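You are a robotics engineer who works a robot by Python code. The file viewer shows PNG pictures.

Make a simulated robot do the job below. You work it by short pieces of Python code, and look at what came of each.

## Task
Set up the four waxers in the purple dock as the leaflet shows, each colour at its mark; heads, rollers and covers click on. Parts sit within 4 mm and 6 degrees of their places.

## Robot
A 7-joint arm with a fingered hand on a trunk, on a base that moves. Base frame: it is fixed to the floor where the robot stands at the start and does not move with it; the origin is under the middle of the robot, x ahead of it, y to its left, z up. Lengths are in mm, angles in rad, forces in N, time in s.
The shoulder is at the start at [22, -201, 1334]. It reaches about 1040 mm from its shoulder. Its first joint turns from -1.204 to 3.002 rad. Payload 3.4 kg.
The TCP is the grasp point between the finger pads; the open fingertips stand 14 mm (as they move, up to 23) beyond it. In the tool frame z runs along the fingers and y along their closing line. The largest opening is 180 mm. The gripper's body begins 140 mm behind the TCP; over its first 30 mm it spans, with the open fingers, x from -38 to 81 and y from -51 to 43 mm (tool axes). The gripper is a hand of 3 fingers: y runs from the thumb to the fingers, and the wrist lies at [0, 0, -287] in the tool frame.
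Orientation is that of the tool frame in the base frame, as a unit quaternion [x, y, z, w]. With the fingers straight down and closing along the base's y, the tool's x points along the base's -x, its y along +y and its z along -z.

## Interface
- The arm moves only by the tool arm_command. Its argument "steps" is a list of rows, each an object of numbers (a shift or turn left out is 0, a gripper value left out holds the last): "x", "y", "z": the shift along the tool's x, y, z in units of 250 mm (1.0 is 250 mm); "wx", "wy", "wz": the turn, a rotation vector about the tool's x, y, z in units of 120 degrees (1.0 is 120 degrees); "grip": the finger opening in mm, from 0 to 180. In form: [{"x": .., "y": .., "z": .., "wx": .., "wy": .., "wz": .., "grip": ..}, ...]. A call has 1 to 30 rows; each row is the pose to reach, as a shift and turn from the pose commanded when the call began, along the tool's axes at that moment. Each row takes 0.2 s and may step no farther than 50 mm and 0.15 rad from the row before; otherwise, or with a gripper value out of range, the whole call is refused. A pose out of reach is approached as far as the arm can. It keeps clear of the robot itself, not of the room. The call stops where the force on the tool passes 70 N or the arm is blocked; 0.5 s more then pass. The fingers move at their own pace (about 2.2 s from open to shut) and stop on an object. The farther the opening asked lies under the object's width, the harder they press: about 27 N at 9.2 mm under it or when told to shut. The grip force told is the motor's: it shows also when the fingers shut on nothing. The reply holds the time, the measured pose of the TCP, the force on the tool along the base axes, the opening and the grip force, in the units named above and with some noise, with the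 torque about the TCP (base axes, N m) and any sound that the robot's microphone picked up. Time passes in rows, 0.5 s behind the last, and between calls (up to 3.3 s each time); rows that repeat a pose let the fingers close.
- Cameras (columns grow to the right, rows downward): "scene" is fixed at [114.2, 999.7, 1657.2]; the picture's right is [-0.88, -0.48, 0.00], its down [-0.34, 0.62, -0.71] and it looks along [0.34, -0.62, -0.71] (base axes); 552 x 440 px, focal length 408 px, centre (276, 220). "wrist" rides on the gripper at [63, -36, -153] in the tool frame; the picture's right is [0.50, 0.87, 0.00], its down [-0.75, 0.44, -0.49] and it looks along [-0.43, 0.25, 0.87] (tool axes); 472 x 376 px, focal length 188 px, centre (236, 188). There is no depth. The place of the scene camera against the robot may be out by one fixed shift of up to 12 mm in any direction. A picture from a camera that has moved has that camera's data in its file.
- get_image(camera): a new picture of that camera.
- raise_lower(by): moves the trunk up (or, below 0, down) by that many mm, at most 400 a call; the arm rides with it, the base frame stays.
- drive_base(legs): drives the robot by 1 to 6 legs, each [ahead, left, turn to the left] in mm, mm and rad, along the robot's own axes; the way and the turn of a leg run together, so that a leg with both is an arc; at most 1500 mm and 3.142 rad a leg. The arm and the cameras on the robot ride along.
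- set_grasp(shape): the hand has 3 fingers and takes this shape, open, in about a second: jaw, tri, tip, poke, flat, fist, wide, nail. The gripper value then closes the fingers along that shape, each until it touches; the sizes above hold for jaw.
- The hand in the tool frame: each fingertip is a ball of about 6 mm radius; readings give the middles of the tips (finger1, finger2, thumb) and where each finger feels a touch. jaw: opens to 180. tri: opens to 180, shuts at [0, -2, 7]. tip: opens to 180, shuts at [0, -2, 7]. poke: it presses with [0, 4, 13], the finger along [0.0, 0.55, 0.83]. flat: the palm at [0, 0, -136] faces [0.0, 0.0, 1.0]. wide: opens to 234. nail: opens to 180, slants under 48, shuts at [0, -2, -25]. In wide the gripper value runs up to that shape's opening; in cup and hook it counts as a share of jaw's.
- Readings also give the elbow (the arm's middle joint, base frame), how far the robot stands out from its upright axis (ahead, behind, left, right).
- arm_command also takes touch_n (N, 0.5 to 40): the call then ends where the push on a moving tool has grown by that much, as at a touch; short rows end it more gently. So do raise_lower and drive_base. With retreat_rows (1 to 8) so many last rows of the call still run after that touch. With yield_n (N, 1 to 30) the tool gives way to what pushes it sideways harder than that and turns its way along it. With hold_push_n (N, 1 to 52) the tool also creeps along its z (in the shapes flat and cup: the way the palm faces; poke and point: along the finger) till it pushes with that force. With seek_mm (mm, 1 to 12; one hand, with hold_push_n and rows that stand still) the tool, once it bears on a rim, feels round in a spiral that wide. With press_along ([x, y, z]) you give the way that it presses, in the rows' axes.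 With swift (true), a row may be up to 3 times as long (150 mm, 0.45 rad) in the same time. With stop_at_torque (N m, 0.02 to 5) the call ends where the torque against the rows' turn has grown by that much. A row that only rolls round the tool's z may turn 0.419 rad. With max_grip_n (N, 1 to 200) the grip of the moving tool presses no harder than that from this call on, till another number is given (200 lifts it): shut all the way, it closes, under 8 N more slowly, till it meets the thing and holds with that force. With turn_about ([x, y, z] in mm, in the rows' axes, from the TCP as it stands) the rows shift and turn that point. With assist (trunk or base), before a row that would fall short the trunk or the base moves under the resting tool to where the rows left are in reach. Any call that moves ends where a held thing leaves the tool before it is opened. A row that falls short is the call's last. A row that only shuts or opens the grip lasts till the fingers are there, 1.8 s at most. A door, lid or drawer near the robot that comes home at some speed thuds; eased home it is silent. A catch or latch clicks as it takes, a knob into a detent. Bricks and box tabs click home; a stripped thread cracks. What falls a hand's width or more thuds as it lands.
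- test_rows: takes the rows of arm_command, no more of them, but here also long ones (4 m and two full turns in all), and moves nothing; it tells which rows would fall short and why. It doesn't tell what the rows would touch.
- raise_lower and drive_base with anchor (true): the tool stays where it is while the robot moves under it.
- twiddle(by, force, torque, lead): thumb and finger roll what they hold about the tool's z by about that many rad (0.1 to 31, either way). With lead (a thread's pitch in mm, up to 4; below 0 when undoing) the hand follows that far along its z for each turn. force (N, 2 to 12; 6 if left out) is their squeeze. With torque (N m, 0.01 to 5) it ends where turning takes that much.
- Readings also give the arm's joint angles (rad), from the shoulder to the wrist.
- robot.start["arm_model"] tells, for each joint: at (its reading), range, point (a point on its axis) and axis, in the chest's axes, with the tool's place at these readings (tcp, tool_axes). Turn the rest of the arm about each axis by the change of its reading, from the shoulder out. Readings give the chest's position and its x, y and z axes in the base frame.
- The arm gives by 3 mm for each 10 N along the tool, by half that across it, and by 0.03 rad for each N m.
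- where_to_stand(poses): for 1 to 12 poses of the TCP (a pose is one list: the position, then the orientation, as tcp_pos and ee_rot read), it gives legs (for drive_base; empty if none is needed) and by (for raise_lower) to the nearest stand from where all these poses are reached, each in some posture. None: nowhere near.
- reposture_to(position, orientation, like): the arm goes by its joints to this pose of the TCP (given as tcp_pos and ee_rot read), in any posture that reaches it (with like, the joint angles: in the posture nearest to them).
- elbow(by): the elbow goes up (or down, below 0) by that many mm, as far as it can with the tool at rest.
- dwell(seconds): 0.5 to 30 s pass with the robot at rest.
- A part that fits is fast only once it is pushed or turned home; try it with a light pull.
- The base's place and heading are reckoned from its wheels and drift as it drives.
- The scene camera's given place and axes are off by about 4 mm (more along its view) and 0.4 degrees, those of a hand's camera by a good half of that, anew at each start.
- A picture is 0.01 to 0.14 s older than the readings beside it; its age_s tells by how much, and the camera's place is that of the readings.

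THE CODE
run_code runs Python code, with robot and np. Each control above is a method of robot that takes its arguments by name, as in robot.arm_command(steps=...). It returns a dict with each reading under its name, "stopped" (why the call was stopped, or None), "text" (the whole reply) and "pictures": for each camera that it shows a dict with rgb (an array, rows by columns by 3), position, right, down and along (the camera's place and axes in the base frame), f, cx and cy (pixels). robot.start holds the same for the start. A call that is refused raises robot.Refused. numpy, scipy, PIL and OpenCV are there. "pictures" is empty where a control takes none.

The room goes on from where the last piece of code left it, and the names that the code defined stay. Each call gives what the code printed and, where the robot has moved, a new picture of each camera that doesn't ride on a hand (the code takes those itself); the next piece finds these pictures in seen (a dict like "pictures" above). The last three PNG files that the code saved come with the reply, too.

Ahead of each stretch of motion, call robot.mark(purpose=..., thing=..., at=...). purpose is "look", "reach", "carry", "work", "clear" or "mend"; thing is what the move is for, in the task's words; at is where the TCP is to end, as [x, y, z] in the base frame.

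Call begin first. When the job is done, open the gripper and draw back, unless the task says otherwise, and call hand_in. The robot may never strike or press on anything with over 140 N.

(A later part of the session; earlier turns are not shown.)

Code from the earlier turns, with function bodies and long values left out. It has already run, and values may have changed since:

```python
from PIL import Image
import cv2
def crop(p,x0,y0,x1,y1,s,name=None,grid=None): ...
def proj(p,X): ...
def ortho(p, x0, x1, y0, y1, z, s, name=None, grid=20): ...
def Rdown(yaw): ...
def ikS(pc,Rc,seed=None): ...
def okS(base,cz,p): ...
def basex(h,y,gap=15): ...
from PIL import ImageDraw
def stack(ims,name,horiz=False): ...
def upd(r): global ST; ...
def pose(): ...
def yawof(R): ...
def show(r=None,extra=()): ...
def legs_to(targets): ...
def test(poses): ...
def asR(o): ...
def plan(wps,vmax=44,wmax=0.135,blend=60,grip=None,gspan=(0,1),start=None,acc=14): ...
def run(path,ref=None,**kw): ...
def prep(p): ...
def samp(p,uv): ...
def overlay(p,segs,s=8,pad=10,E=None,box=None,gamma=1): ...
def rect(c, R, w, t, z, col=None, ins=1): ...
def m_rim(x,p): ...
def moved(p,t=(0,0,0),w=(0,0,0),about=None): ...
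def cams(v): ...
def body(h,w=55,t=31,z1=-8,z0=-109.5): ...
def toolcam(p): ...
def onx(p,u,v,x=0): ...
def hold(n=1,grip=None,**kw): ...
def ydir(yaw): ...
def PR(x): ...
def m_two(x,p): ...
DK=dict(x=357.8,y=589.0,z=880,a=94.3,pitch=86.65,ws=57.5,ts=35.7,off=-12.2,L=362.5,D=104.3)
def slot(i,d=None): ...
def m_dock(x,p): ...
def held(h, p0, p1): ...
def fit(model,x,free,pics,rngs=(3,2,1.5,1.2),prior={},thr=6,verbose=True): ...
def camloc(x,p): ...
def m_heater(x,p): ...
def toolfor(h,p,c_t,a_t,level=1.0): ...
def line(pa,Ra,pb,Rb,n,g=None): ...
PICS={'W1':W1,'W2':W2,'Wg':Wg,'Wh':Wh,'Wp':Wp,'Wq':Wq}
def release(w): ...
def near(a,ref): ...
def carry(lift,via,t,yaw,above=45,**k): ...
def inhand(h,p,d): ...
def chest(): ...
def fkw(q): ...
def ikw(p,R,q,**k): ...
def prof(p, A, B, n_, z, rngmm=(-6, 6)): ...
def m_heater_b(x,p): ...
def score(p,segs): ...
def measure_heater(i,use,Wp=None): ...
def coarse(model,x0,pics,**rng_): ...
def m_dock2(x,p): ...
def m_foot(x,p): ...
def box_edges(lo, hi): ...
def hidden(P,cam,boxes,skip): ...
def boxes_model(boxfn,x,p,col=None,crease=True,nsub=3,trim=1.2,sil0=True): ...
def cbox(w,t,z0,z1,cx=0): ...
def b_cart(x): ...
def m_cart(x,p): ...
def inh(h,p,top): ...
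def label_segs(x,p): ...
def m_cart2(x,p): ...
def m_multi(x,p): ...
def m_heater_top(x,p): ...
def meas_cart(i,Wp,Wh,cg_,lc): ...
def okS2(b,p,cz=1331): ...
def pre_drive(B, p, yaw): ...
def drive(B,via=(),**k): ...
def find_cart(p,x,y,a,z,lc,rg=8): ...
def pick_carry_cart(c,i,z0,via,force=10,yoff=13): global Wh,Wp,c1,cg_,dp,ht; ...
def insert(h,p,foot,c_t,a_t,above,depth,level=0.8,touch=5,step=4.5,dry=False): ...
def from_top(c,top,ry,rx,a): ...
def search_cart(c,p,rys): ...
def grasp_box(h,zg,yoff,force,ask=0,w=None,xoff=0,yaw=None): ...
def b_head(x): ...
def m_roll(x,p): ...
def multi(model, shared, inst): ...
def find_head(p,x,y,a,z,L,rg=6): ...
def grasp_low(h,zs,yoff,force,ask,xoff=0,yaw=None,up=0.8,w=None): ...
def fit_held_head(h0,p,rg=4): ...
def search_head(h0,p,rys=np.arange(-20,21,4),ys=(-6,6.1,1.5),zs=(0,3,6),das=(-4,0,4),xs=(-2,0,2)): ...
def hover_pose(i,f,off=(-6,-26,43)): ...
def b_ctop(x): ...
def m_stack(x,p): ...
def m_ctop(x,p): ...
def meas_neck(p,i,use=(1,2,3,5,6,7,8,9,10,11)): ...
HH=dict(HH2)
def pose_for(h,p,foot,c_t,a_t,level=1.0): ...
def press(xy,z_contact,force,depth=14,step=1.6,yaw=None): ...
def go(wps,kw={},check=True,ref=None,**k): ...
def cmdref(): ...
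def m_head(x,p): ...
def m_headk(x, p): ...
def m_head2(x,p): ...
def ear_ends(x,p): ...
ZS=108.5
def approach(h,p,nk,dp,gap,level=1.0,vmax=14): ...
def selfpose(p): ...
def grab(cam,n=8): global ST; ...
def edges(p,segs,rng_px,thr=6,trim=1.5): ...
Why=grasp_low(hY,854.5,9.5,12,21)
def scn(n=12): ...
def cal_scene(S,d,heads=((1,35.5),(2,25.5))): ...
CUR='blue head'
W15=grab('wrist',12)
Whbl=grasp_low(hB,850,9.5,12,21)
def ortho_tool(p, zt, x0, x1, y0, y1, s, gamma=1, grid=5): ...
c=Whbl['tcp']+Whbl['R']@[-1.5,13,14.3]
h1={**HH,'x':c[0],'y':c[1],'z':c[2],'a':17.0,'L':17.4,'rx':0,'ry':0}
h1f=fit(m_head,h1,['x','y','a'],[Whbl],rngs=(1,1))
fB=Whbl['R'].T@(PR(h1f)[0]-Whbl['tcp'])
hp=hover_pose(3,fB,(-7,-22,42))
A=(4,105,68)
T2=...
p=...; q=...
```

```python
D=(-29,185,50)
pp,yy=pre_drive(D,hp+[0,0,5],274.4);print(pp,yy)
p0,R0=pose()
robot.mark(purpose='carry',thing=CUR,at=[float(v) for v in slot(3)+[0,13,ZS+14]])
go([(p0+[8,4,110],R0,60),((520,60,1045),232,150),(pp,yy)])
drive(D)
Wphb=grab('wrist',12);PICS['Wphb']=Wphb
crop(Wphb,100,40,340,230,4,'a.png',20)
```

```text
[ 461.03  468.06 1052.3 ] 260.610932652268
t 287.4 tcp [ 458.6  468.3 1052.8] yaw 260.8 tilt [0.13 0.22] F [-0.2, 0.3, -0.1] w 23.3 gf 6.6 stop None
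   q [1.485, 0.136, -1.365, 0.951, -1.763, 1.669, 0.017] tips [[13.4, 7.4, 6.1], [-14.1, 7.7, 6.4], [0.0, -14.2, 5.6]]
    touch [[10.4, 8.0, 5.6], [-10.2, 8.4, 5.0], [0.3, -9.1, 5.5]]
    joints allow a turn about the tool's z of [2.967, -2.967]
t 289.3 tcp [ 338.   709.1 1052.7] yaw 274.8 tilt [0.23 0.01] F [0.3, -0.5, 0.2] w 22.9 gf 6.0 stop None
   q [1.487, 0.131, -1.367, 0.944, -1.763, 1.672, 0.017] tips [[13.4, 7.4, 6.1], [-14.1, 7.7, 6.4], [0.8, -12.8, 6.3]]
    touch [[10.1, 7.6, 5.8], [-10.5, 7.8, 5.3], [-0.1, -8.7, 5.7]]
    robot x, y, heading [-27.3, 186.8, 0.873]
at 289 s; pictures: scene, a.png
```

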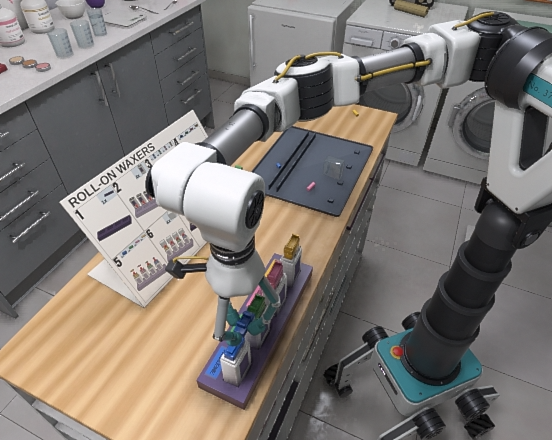

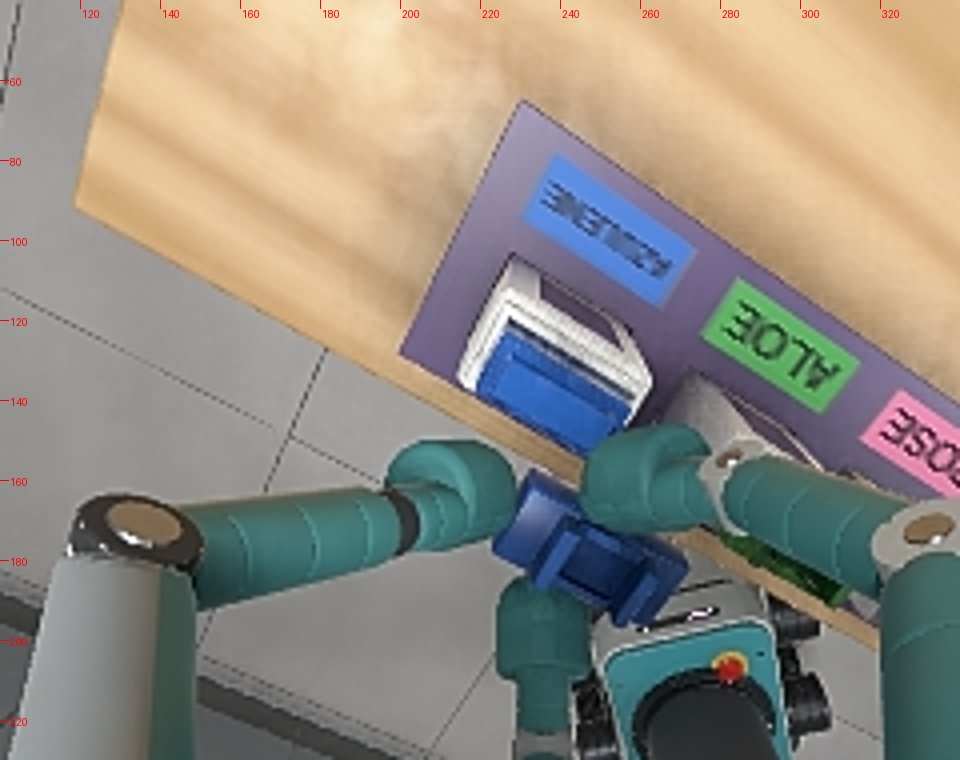

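```python
dc=coarse(m_dock2,{**DK,'use':()},[Wphb],x=(9,3),y=(12,3))
dc=fit(m_dock2,dc,['x','y','z','a'],[Wphb],rngs=(4,3,2,1.2))
DK.update({k:float(dc[k]) for k in 'xyza'})
dp,nk=meas_neck(Wphb,3);nk['i']=3
h2=held(h1f,Whbl,Wphb)
h2f=fit(m_head,h2,['x','y','a'],[Wphb],rngs=(1.2,1));inh(h2f,Wphb,11);print(h2f['rx'],h2f['ry'])
stack([overlay(Wphb,m_stack(nk,Wphb)+m_head(h2f,Wphb),9,gamma=.7),ortho_tool(Wphb,3.3,-22,18,-18,44,12,0.6)],'a.png',True)
s=slot(3,dp)
ortho(Wphb,s[0]-25,s[0]+25,s[1]-35,s[1]+35,s[2]+ZS+7.5,14,'b.png',grid=5)
```

```text
{'x': 359.61, 'y': 585.27, 'z': 882.24, 'a': 94.12} n [641] med res 0.09
{'x': 359.61, 'y': 585.27, 'z': 882.24, 'a': 94.12} n [641] med res 0.09
{'hx': 351.13, 'hy': 714.72, 'hz': 978.17, 'ha': 94.1, 'x': 350.03, 'y': 714.96, 'a': 93.95, 'dz': 14.06} n [279] med res 0.23
   slot [350.28 714.91 882.24]
{'x': 336.56, 'y': 696.15, 'a': 95.05} n [109] med res 0.15
foot [-1.67 13.54 14.3 ] top [-1.62 13.58  3.3 ] world foot [ 336.56  696.15 1039.23]
0.05180985186275832 -0.21989770905781386
at 289 s; pictures: a.png, b.png
```

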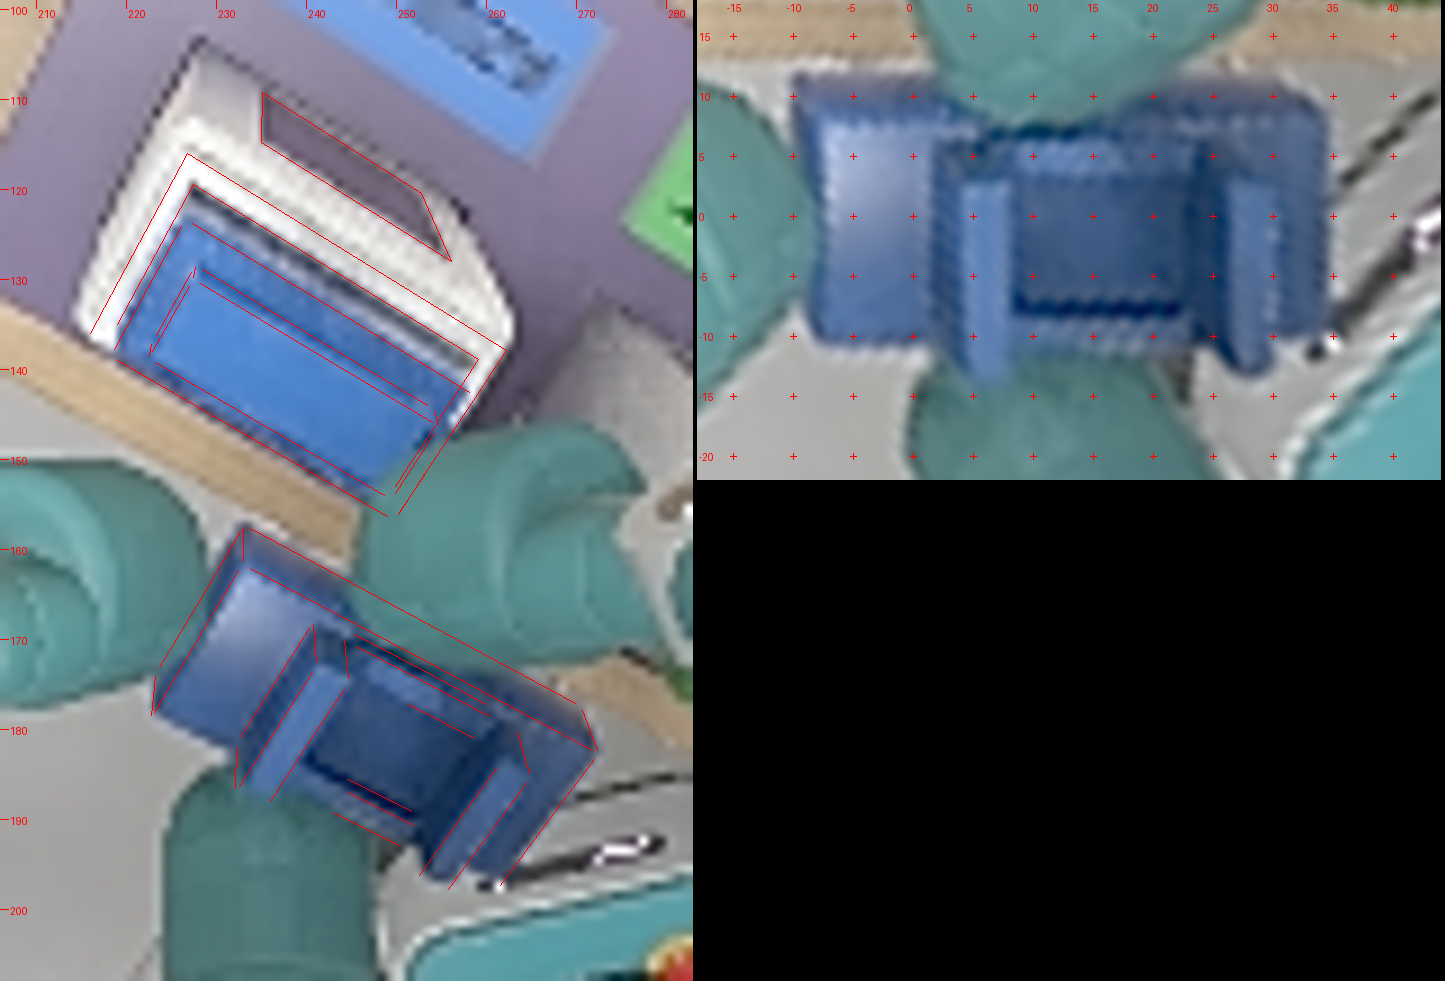

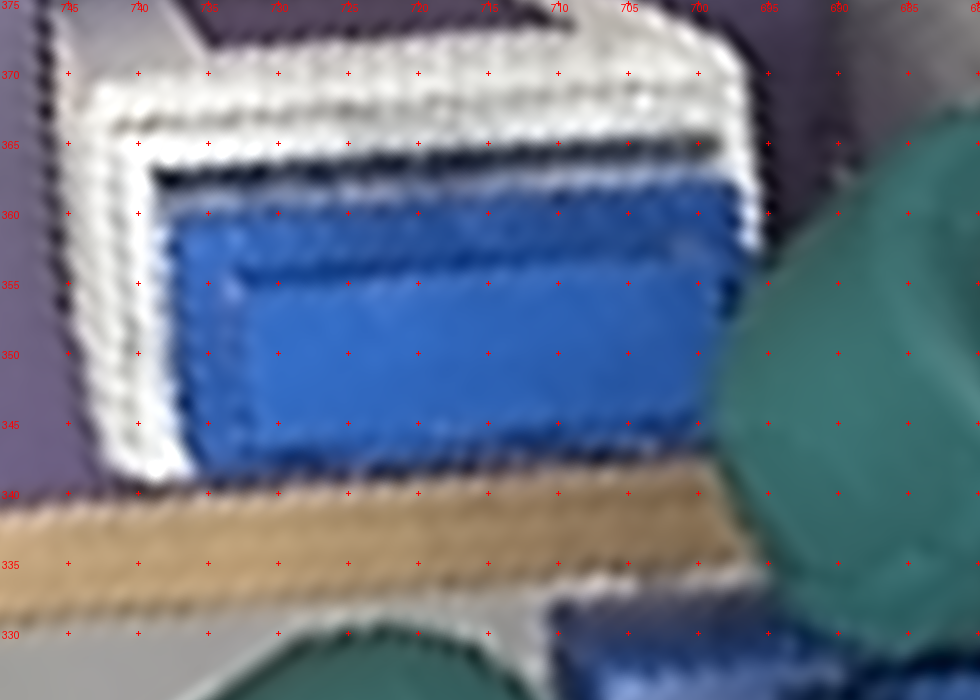

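```python
nk.update(x=350.1,y=715.1,z=s[2]+ZS,a=94.1)
q,dq,n_,hq=approach(h2f,Wphb,nk,dp,11.5)
PICS['Wqhb']=q
print(n_['a'],hq['a'],hq['rx'],hq['ry'])
crop(q,195,120,290,215,9,'a.png',10)
```

```text
t 290.9 tcp [ 352.2  726.7 1017.7] yaw 273.8 tilt [0.23 0.12] F [1.1, -0.4, -0.8] w 22.2 gf 6.0 stop None
   q [1.452, 0.08, -1.386, 0.806, -1.791, 1.607, -0.049] tips [[13.8, 9.4, 5.8], [-14.1, 7.7, 6.4], [0.5, -13.1, 6.0]]
    touch [[9.9, 7.8, 5.7], [-10.2, 8.3, 5.7], [0.7, -9.6, 5.7]]
    joints allow a turn about the tool's z of [3.142, -2.793]
{'x': 359.28, 'y': 583.79, 'z': 882.6, 'a': 94.11} n [633] med res 0.10
target [349.79 713.62 991.1 ] part [ 351.5   712.8  1002.39]
94.1 94.01851649913 -0.17204297398013646 -0.3308353944080888
at 291 s; pictures: scene, a.png
```

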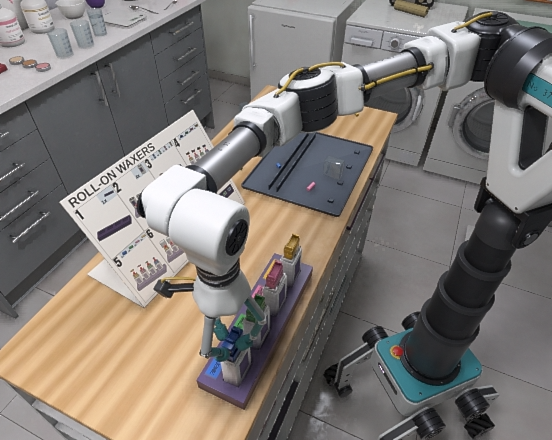

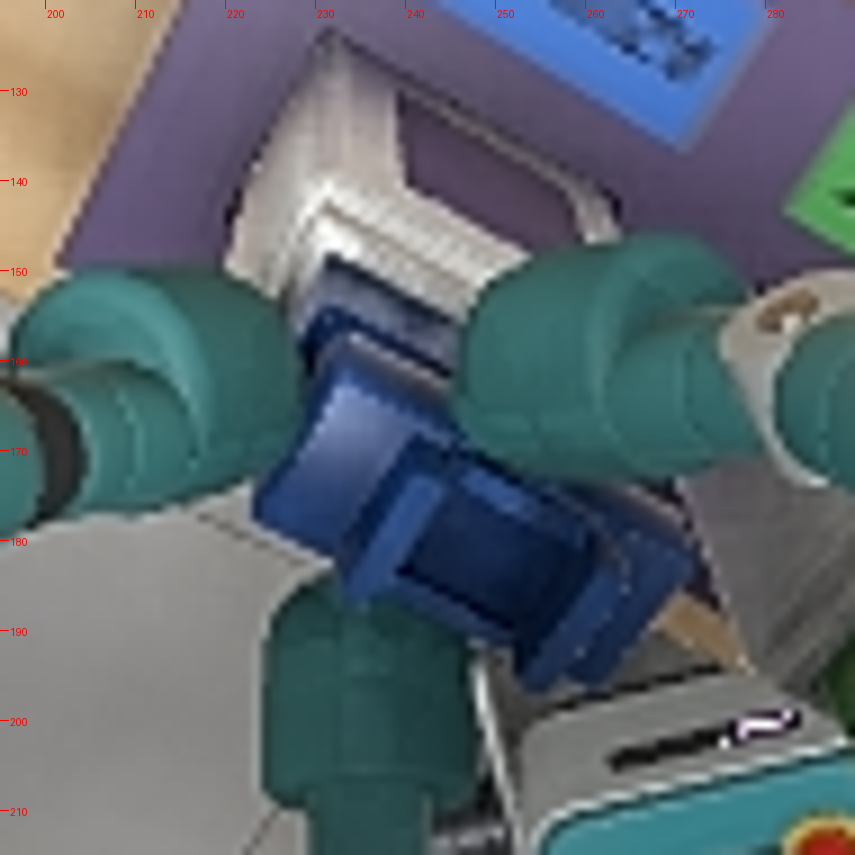

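```python
ct=np.array([n_['x'],n_['y']+0.4,n_['z']])
r=insert(hq,q,[0,0,0],ct,94.1,10.5,0.5,level=1,touch=3,step=1.8)
q2=grab('wrist',10);hq2=held(hq,q,q2)
d2=fit(m_dock2,{**dq,'use':()},['x','y','z','a'],[q2],rngs=(3,2,1.2));s=slot(3,d2);print(s+[-.2,.2,ZS],PR(hq2)[0])
S9=scn(10)
stack([overlay(q2,m_head(hq2,q2),11,pad=16,gamma=.7),crop(S9,210,315,255,375,13,None,5)],'a.png',True)
```

```text
shift [-1.7   1.31 -0.87] aim xy [350.5 727.7] rim at z 1005.3548095986375
t 293.4 tcp [ 348.2  729.5 1008.9] yaw 273.8 tilt [ 0.14 -0.8 ] F [-0.2, 1.1, 0.0] w 22.1 gf 7.6 stop stopped in row 9: the force on the tool changed by as much as was asked; the commanded pose now lies on the row's line, as far along as the tool got
   q [1.445, 0.056, -1.391, 0.763, -1.791, 1.606, -0.066] tips [[14.4, 6.6, 5.8], [-14.1, 7.7, 6.4], [0.7, -12.6, 6.1]]
    touch [[10.5, 6.8, 6.9], [-10.2, 7.9, 5.7], [0.5, -8.6, 6.3]]
    joints allow a turn about the tool's z of [3.142, -2.793]
    stopped in row 9 the force on the tool changed by as much as was asked; the commanded pose now lies on the row's line, as far along as the tool got
{'x': 358.39, 'y': 584.55, 'z': 883.3, 'a': 94.21} n [664] med res 0.10
[348.64 714.37 991.8 ] [347.6  715.81 994.53]
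at 293 s; pictures: scene, a.png
```

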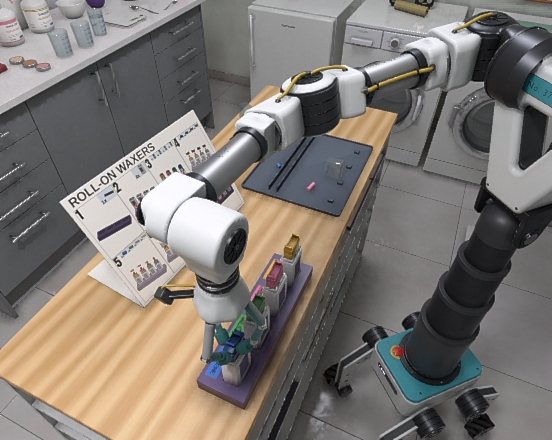

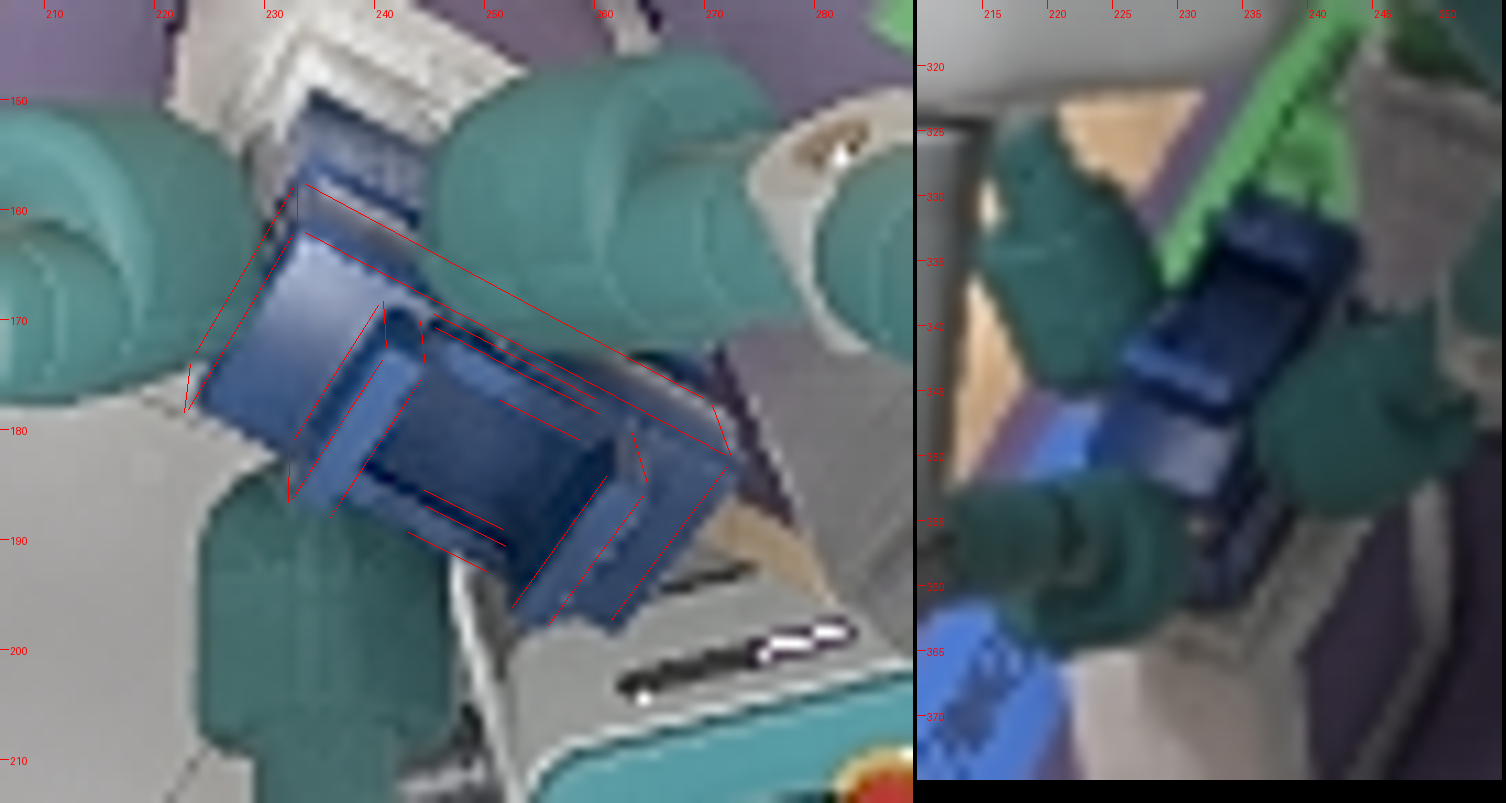

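```python
release(34)
p0,R0=pose();s=slot(3,d2)
robot.mark(purpose='work',thing=CUR,at=[float(s[0]),float(s[1]-2),1025.])
go([(p0+[0,0,24],274.1,10),((s[0]+.5,s[1]-2,1040),274.1)],vmax=20,acc=8,check=False)
q5=grab('wrist',10);S9=scn(10)
d5=fit(m_dock2,{**dq,'use':()},['x','y','z','a'],[q5],rngs=(3,2,1.2));s=slot(3,d5);print(s+[0,0,ZS],q5['tcp'])
h0={**HH,'L':17.4,'x':s[0],'y':s[1],'z':s[2]+ZS+3.5,'a':94.1,'rx':0,'ry':0}
c=coarse(m_head,h0,[q5],x=(2,.5),y=(3,.5));c=fit(m_head,c,['x','y','a','ry'],[q5],rngs=(1.2,1),prior={'ry':5})
stack([overlay(q5,m_head(c,q5),11,pad=18,gamma=.7),crop(S9,210,315,255,375,13,None,5)],'a.png',True)
```

```text
t 296.5 tcp [ 350.5  712.7 1038.1] yaw 274.2 tilt [-0.13  0.34] F [0.6, -0.1, 0.1] w 33.9 gf 0.0 stop None
   q [1.471, 0.131, -1.375, 0.904, -1.766, 1.642, -0.012] tips [[19.5, 11.8, 6.1], [-20.5, 11.4, 7.0], [-0.9, -21.6, 6.7]]
    joints allow a turn about the tool's z of [2.967, -2.967]
{'x': 357.97, 'y': 583.98, 'z': 882.38, 'a': 94.26} n [602] med res 0.10
[348.32 713.6  990.88] [ 348.94  711.76 1038.82]
{'x': 349.96, 'y': 715.38, 'a': 94.18, 'ry': 0.92} n [105] med res 0.26
at 296 s; pictures: scene, a.png
```

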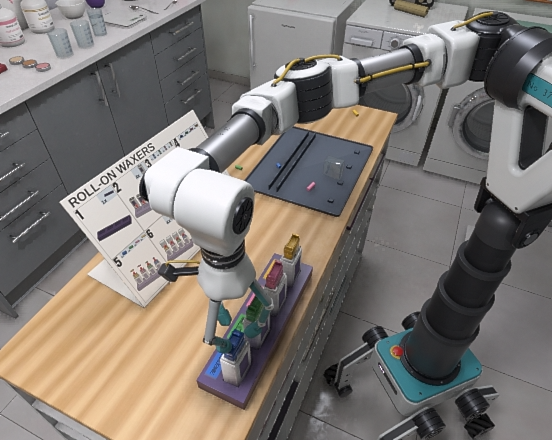

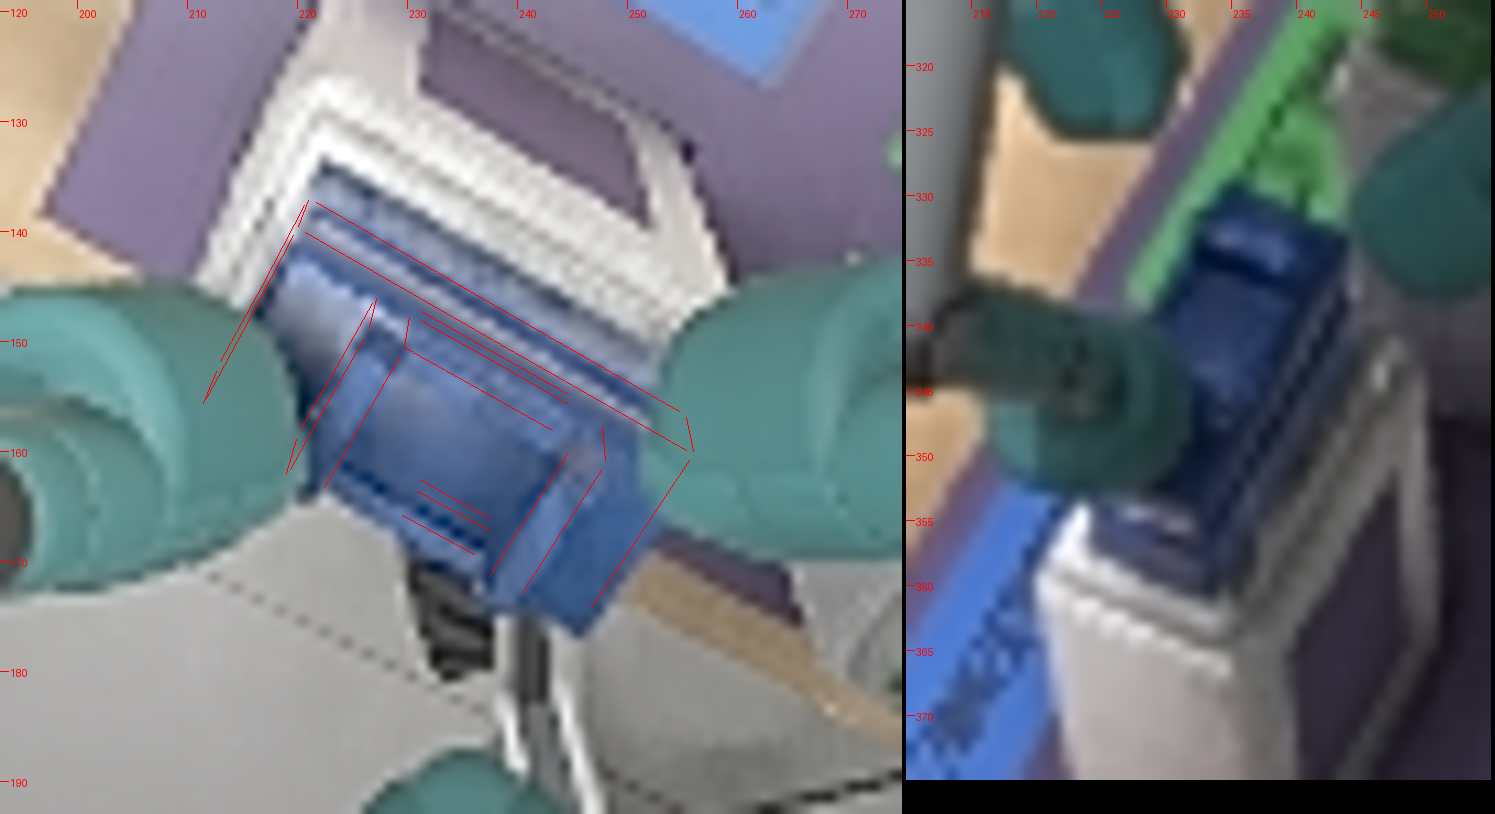

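```python
p0,R0=pose();pa=np.array([349.9,713.4,1032.])
r=run([(p0,R0,3)]+line(p0,R0,pa,R0,2,3)+line(pa,R0,pa-[0,0,20],R0,12,3),touch_n=16,max_grip_n=10);show(r)
q8=grab('wrist',8);S8=scn(10)
stack([crop(q8,200,125,285,205,10,None,10),crop(S8,210,315,255,375,13,None,5)],'a.png',True)
```

```text
t 300.8 tcp [ 349.4  713.9 1021.3] yaw 274.1 tilt [-0.14  0.57] F [-1.0, 0.9, 13.2] w 0.0 gf 10.7 stop None
   q [1.449, 0.126, -1.386, 0.888, -1.777, 1.611, -0.021] tips [[4.3, 2.1, 8.2], [-4.5, 1.9, 8.4], [0.2, -4.6, 5.9]]
    joints allow a turn about the tool's z of [2.967, -2.967]
    heard snap
at 301 s; pictures: scene, a.png
```

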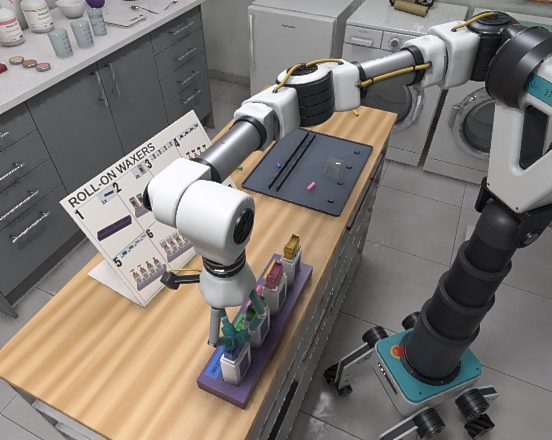

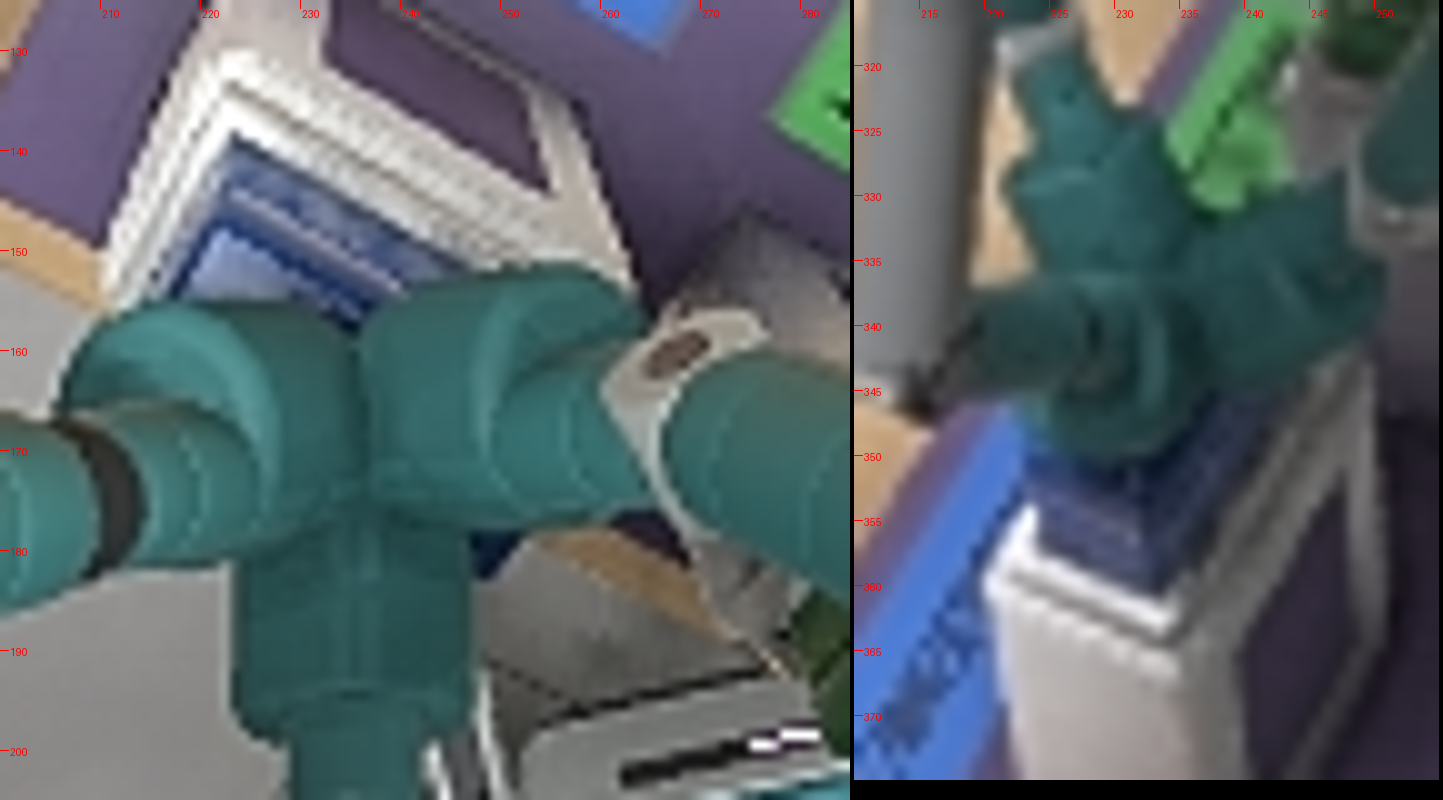

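```python
ims=[]
for k in ['W15','Whp','W11','W7','W8','W4','W13']:
    p=PICS[k];u=proj(p,np.array([619,62,860.]));print(k,u,p['position'])
    if 5<u[0]<467 and 5<u[1]<371: ims.append(ortho(p,560,660,10,110,860,4.5,grid=10))
stack([stack(ims[:3],None,True),stack(ims[3:],None,True)] if len(ims)>3 else [stack(ims,None,True)],'a.png')
```

```text
W15 [356.21  58.37] [ 575.4  246.3 1210.2]
Whp [ 88.02 232.52] [ 737.1 -131.5 1022.6]
W11 [108.64 210.83] [ 739.3 -136.  1068. ]
W7 [ 20.32 206.32] [ 918.5 -322.7 1172.9]
W8 [ 45.64 174.48] [ 836.  -247.6 1172.4]
W4 [151.01 205.52] [ 842.8  -76.9 1159.3]
W13 [ 206.08 -112.07] [ 556.9  -36.4 1070.3]
at 301 s; pictures: a.png
```

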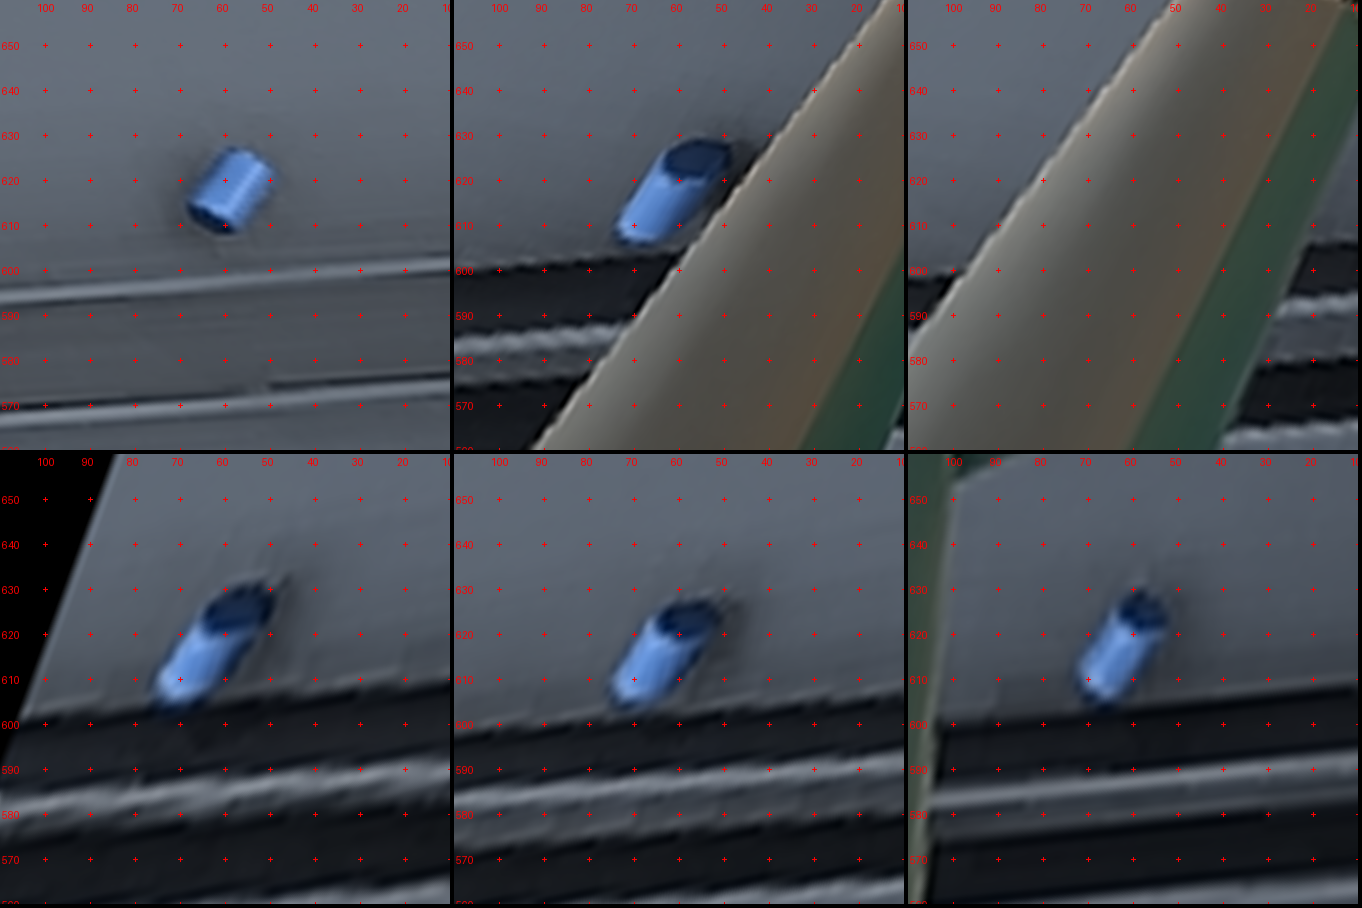

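```python
def prof(p,ang,r0,r1,z0,z1,s):
    H=int((z1-z0)*s);Wd=int((r1-r0)*s);rs=r0+(np.arange(Wd)+.5)/s;zs=z0+(np.arange(H)+.5)/s
    u=ydir(ang);X=(rs[None,:,None]*u+zs[:,None,None]*np.array([0,0,1.])).reshape(-1,3)@p['R'].T+p['tcp']
    uv=proj(p,X).reshape(H,Wd,2).astype(np.float32)-0.5
    im=cv2.remap(p['rgb'].astype(np.float32),uv[...,0],uv[...,1],cv2.INTER_CUBIC)
    c=Image.fromarray(np.clip(im,0,255).astype(np.uint8));d=ImageDraw.Draw(c)
    for z in np.arange(np.ceil(z0/10)*10,z1,10):
        d.text((2,(z-z0)*s-5),'%d'%z,fill=(255,0,0))
        for r in np.arange(np.ceil(r0/10)*10,r1,10):
            a,b=(r-r0)*s,(z-z0)*s;d.line([(a-3,b),(a+3,b)],fill=(255,0,0));d.line([(a,b-3),(a,b+3)],fill=(255,0,0))
    for r in np.arange(np.ceil(r0/10)*10,r1,10): d.text(((r-r0)*s-6,2),'%d'%r,fill=(255,0,0))
    return c
S8=scn(12)
stack([prof(W15,30,-10,110,-90,60,5),prof(W15,270,-10,110,-90,60,5)],'a.png',True)
crop(S8,195,270,285,375,9,'b.png',10)
```

```text
at 301 s; pictures: a.png, b.png
```

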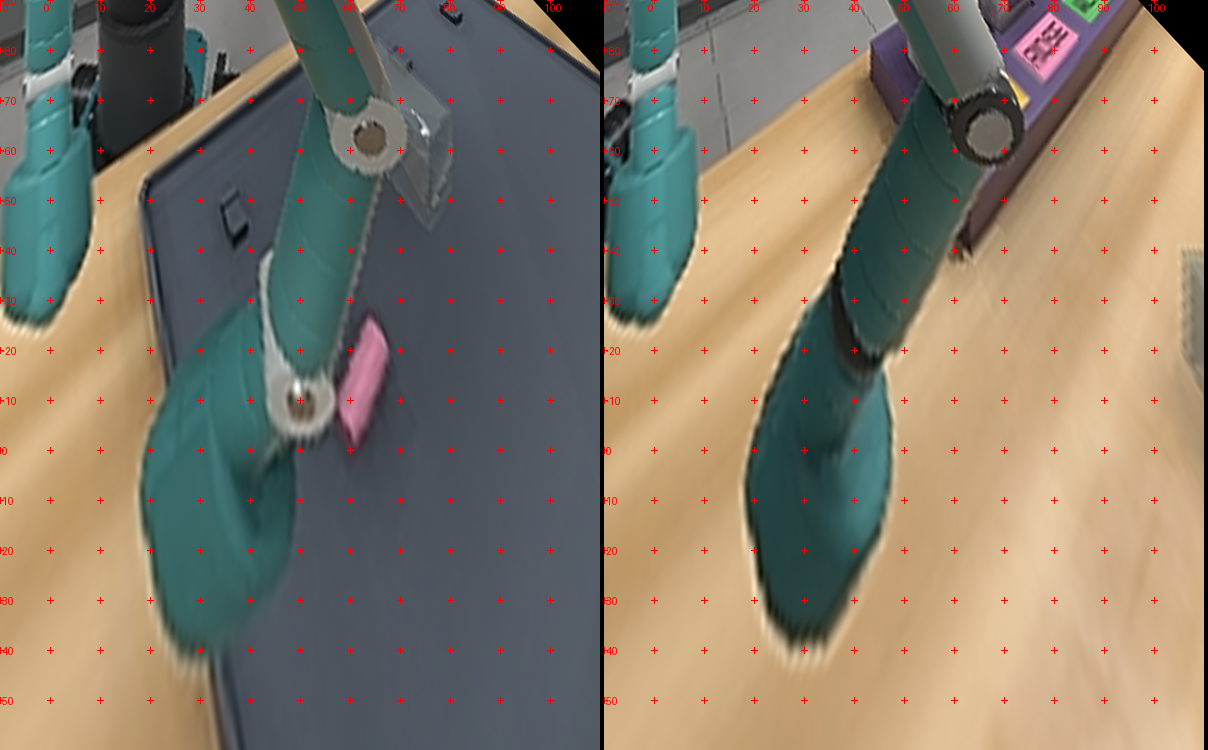

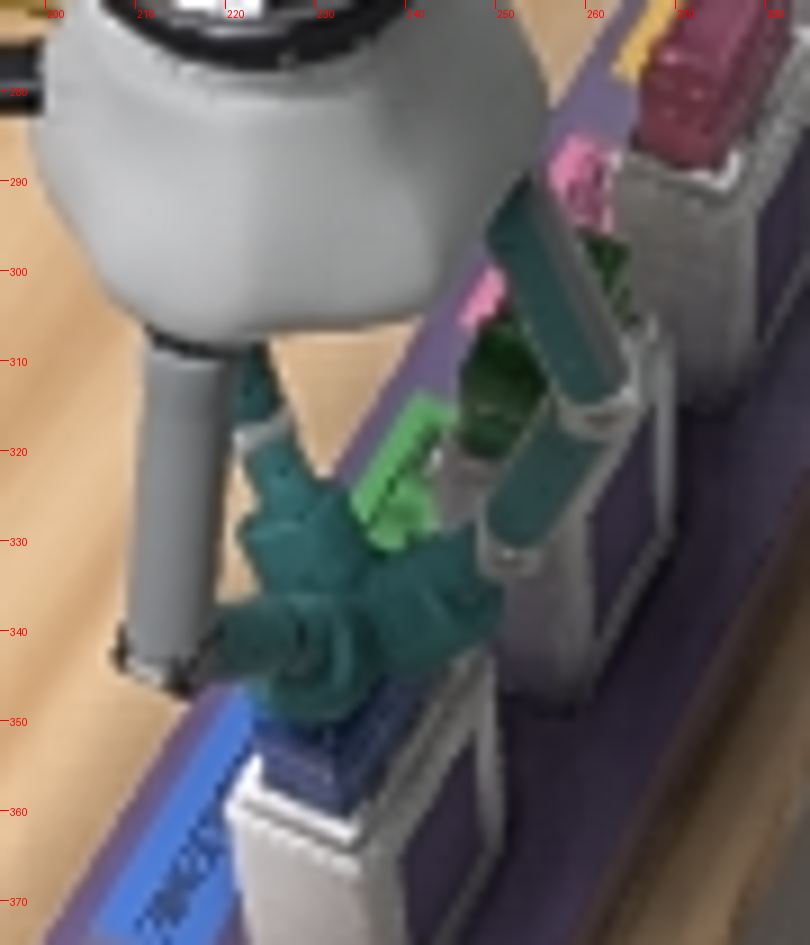

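```python
robot.mark(purpose='clear',thing=CUR,at=[343.,702.,1058.])
p0,R0=pose();ref=(p0-[0,0,8.5],R0)
go([(p0+[0,0,24],274.2,10),((343,702,1058),274.2)],vmax=22,acc=9,ref=ref,grip=26,gspan=(0.6,1),check=False)
q9=grab('wrist',10);PICS['W17']=q9
d9=fit(m_dock2,{**DK,'use':()},['x','y','z','a'],[q9],rngs=(4,3,2,1.2));s=slot(3,d9);print(s,s[2]+ZS)
h0={**HH,'x':s[0],'y':s[1],'z':s[2]+ZS,'a':d9['a'],'L':17.4,'rx':0,'ry':0}
c=fit(m_head,h0,['x','y','z','a','ry'],[q9],rngs=(1.2,1),prior={'z':2,'ry':3})
S9=scn(10)
stack([overlay(q9,m_head(c,q9),11,pad=14,gamma=.7),crop(S9,210,315,255,375,13,None,5)],'a.png',True)
```

```text
t 302.1 tcp [ 343.1  701.1 1059. ] yaw 274.6 tilt [ 0.23 -0.11] F [0.2, -0.4, -0.5] w 25.9 gf 0.0 stop None
   q [1.497, 0.155, -1.372, 0.969, -1.747, 1.681, 0.021] tips [[17.1, 10.1, 6.3], [-16.7, 9.8, 6.8], [-0.2, -19.4, 6.7]]
    joints allow a turn about the tool's z of [2.967, -2.967]
{'x': 358.56, 'y': 584.74, 'z': 882.64, 'a': 94.22} n [617] med res 0.09
[349.   714.36 882.64] 991.1429154791716
{'x': 349.87, 'y': 714.31, 'z': 993.65, 'a': 97.04, 'ry': 0.08} n [114] med res 0.26
at 302 s; pictures: scene, a.png
```

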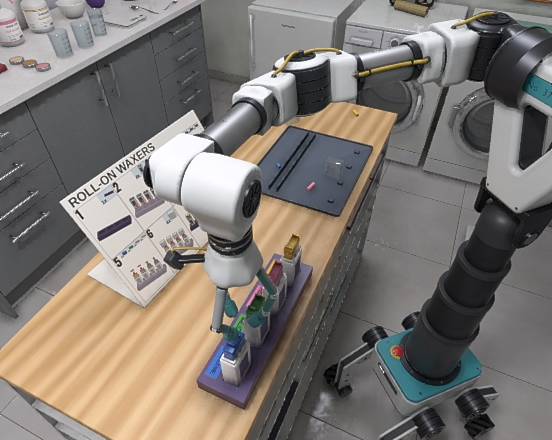

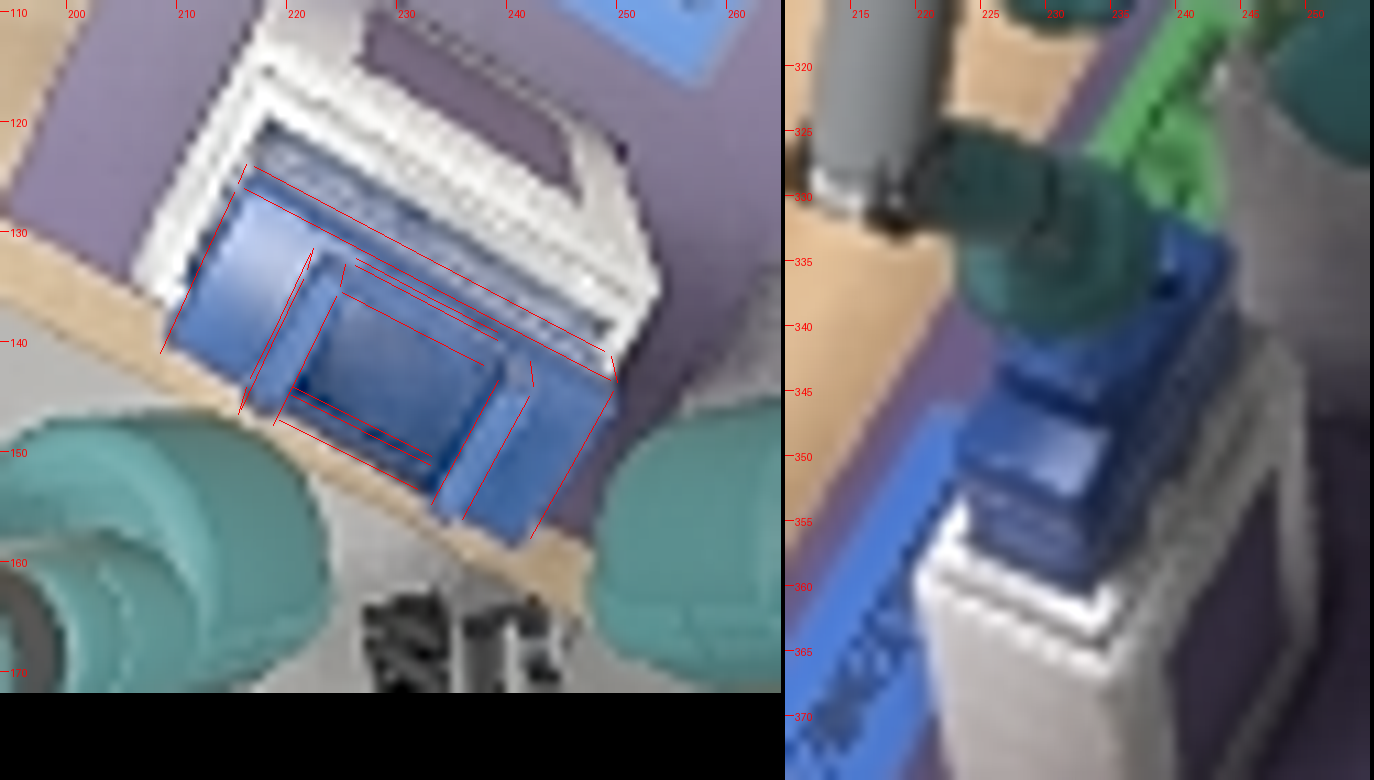

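```python
CUR='green roller';yaw=179
rg=np.array([727,131,855.5]);g=rg-Rdown(yaw)@[-1.5,12,0]+[0,0,7.5]
robot.mark(purpose='reach',thing=CUR,at=[float(v) for v in g])
hv=rg-Rdown(yaw)@[3,-2,0]+[0,0,58]
go([((430,560,1062),262,80),((560,270,1030),222,100),(hv+[-25,20,55],yaw+6,40),(hv,yaw)])
W18=grab('wrist',14);PICS['W18']=W18
stack([crop(W18,0,0,472,376,1.8,None,40),ortho(W18,702,752,106,156,855.5,14,grid=5)],'a.png',True)
```

```text
t 307.1 tcp [722.3 131.1 912.7] yaw 178.9 tilt [ 0.08 -0.08] F [0.3, -1.1, -0.1] w 26.2 gf 0.0 stop None
   q [1.028, 1.443, -1.311, 1.283, -1.562, 1.274, 0.728] tips [[17.1, 10.1, 6.3], [-16.7, 9.8, 6.8], [-0.2, -19.4, 6.7]]
    joints allow a turn about the tool's z of [2.269, -3.665]
at 307 s; pictures: scene, a.png
```

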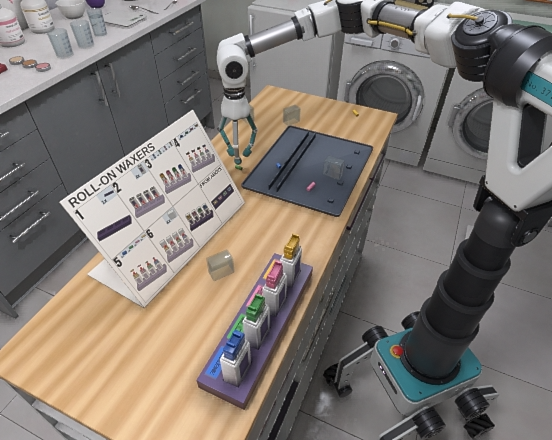

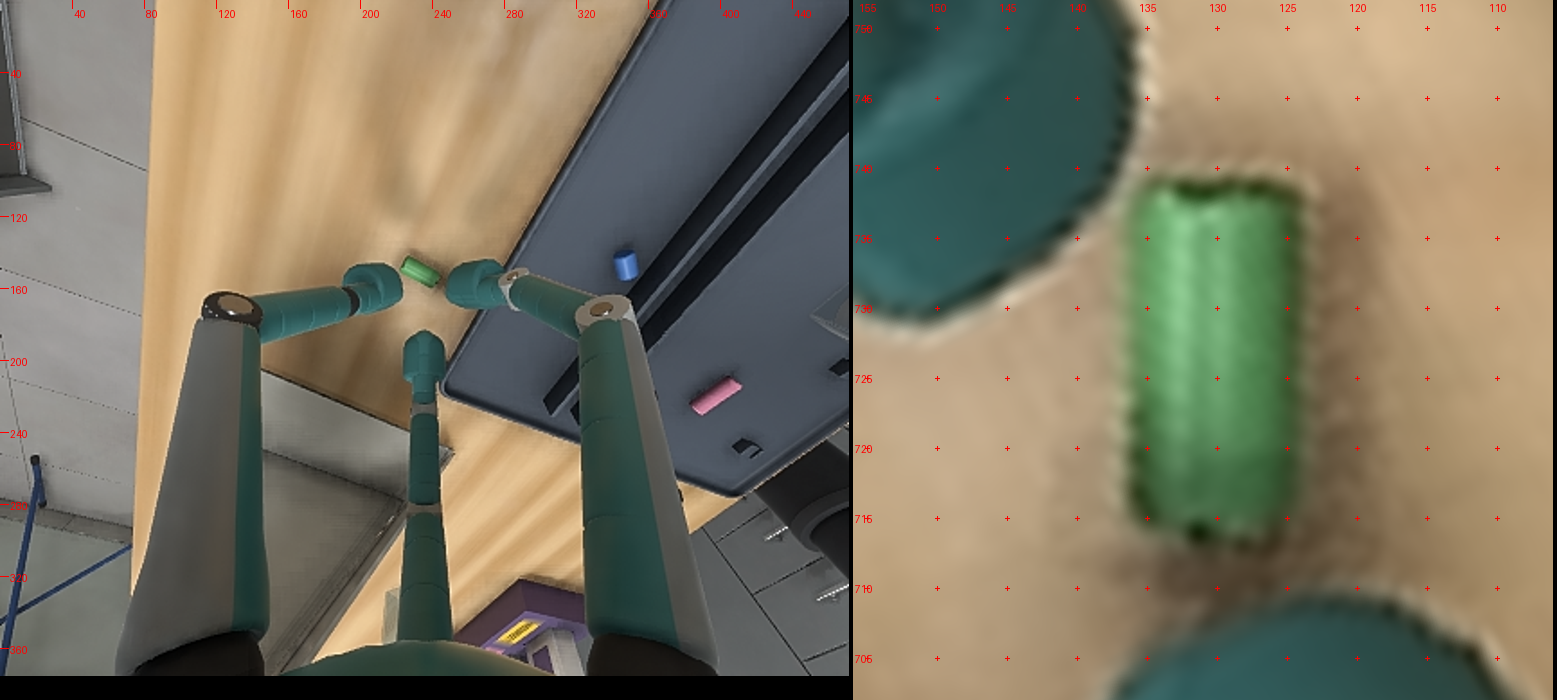

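```python
rG=dict(x=726.3,y=130.1,z=856,a=179.5,L=24,d=12)
Wrg_=grasp_low(rG,850,12,6,12.5,xoff=-1.2,up=0.3);PICS['Wrollg']=Wrg_
stack([crop(Wrg_,195,130,295,220,8,None,10),ortho_tool(Wrg_,Wrg_['tcp'][2]-856,-22,18,-18,44,12)],'a.png',True)
```

```text
t 310.6 tcp [737.5 131.9 864.9] yaw 179.4 tilt [0. 0.] F [-0.3, 0.2, 0.6] w 26.1 gf 0.1 stop stopped in row 14: the force on the tool changed by as much as was asked; the commanded pose now lies on the row's line, as far along as the tool got
   q [1.019, 1.367, -1.398, 1.15, -1.522, 1.182, 0.653] tips [[17.1, 10.1, 6.3], [-16.7, 9.8, 6.8], [-0.2, -19.4, 6.7]]
    joints allow a turn about the tool's z of [2.269, -3.491]
    stopped in row 14 the force on the tool changed by as much as was asked; the commanded pose now lies on the row's line, as far along as the tool got
aim [738.29 128.8  863.  ]
t 312.1 tcp [738.9 130.5 864.9] yaw 179.4 tilt [0. 0.] F [0.4, 0.9, 0.7] w 11.2 gf 0.1 stop None
   q [1.019, 1.37, -1.398, 1.152, -1.522, 1.182, 0.653] tips [[11.4, 6.4, 8.6], [-11.3, 6.5, 8.6], [-0.1, -12.0, 7.4]]
    touch [[5.8, 6.5, 9.2], [-6.3, 5.4, 8.7], None]
    joints allow a turn about the tool's z of [2.269, -3.491]
at 312 s; pictures: scene, a.png
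```

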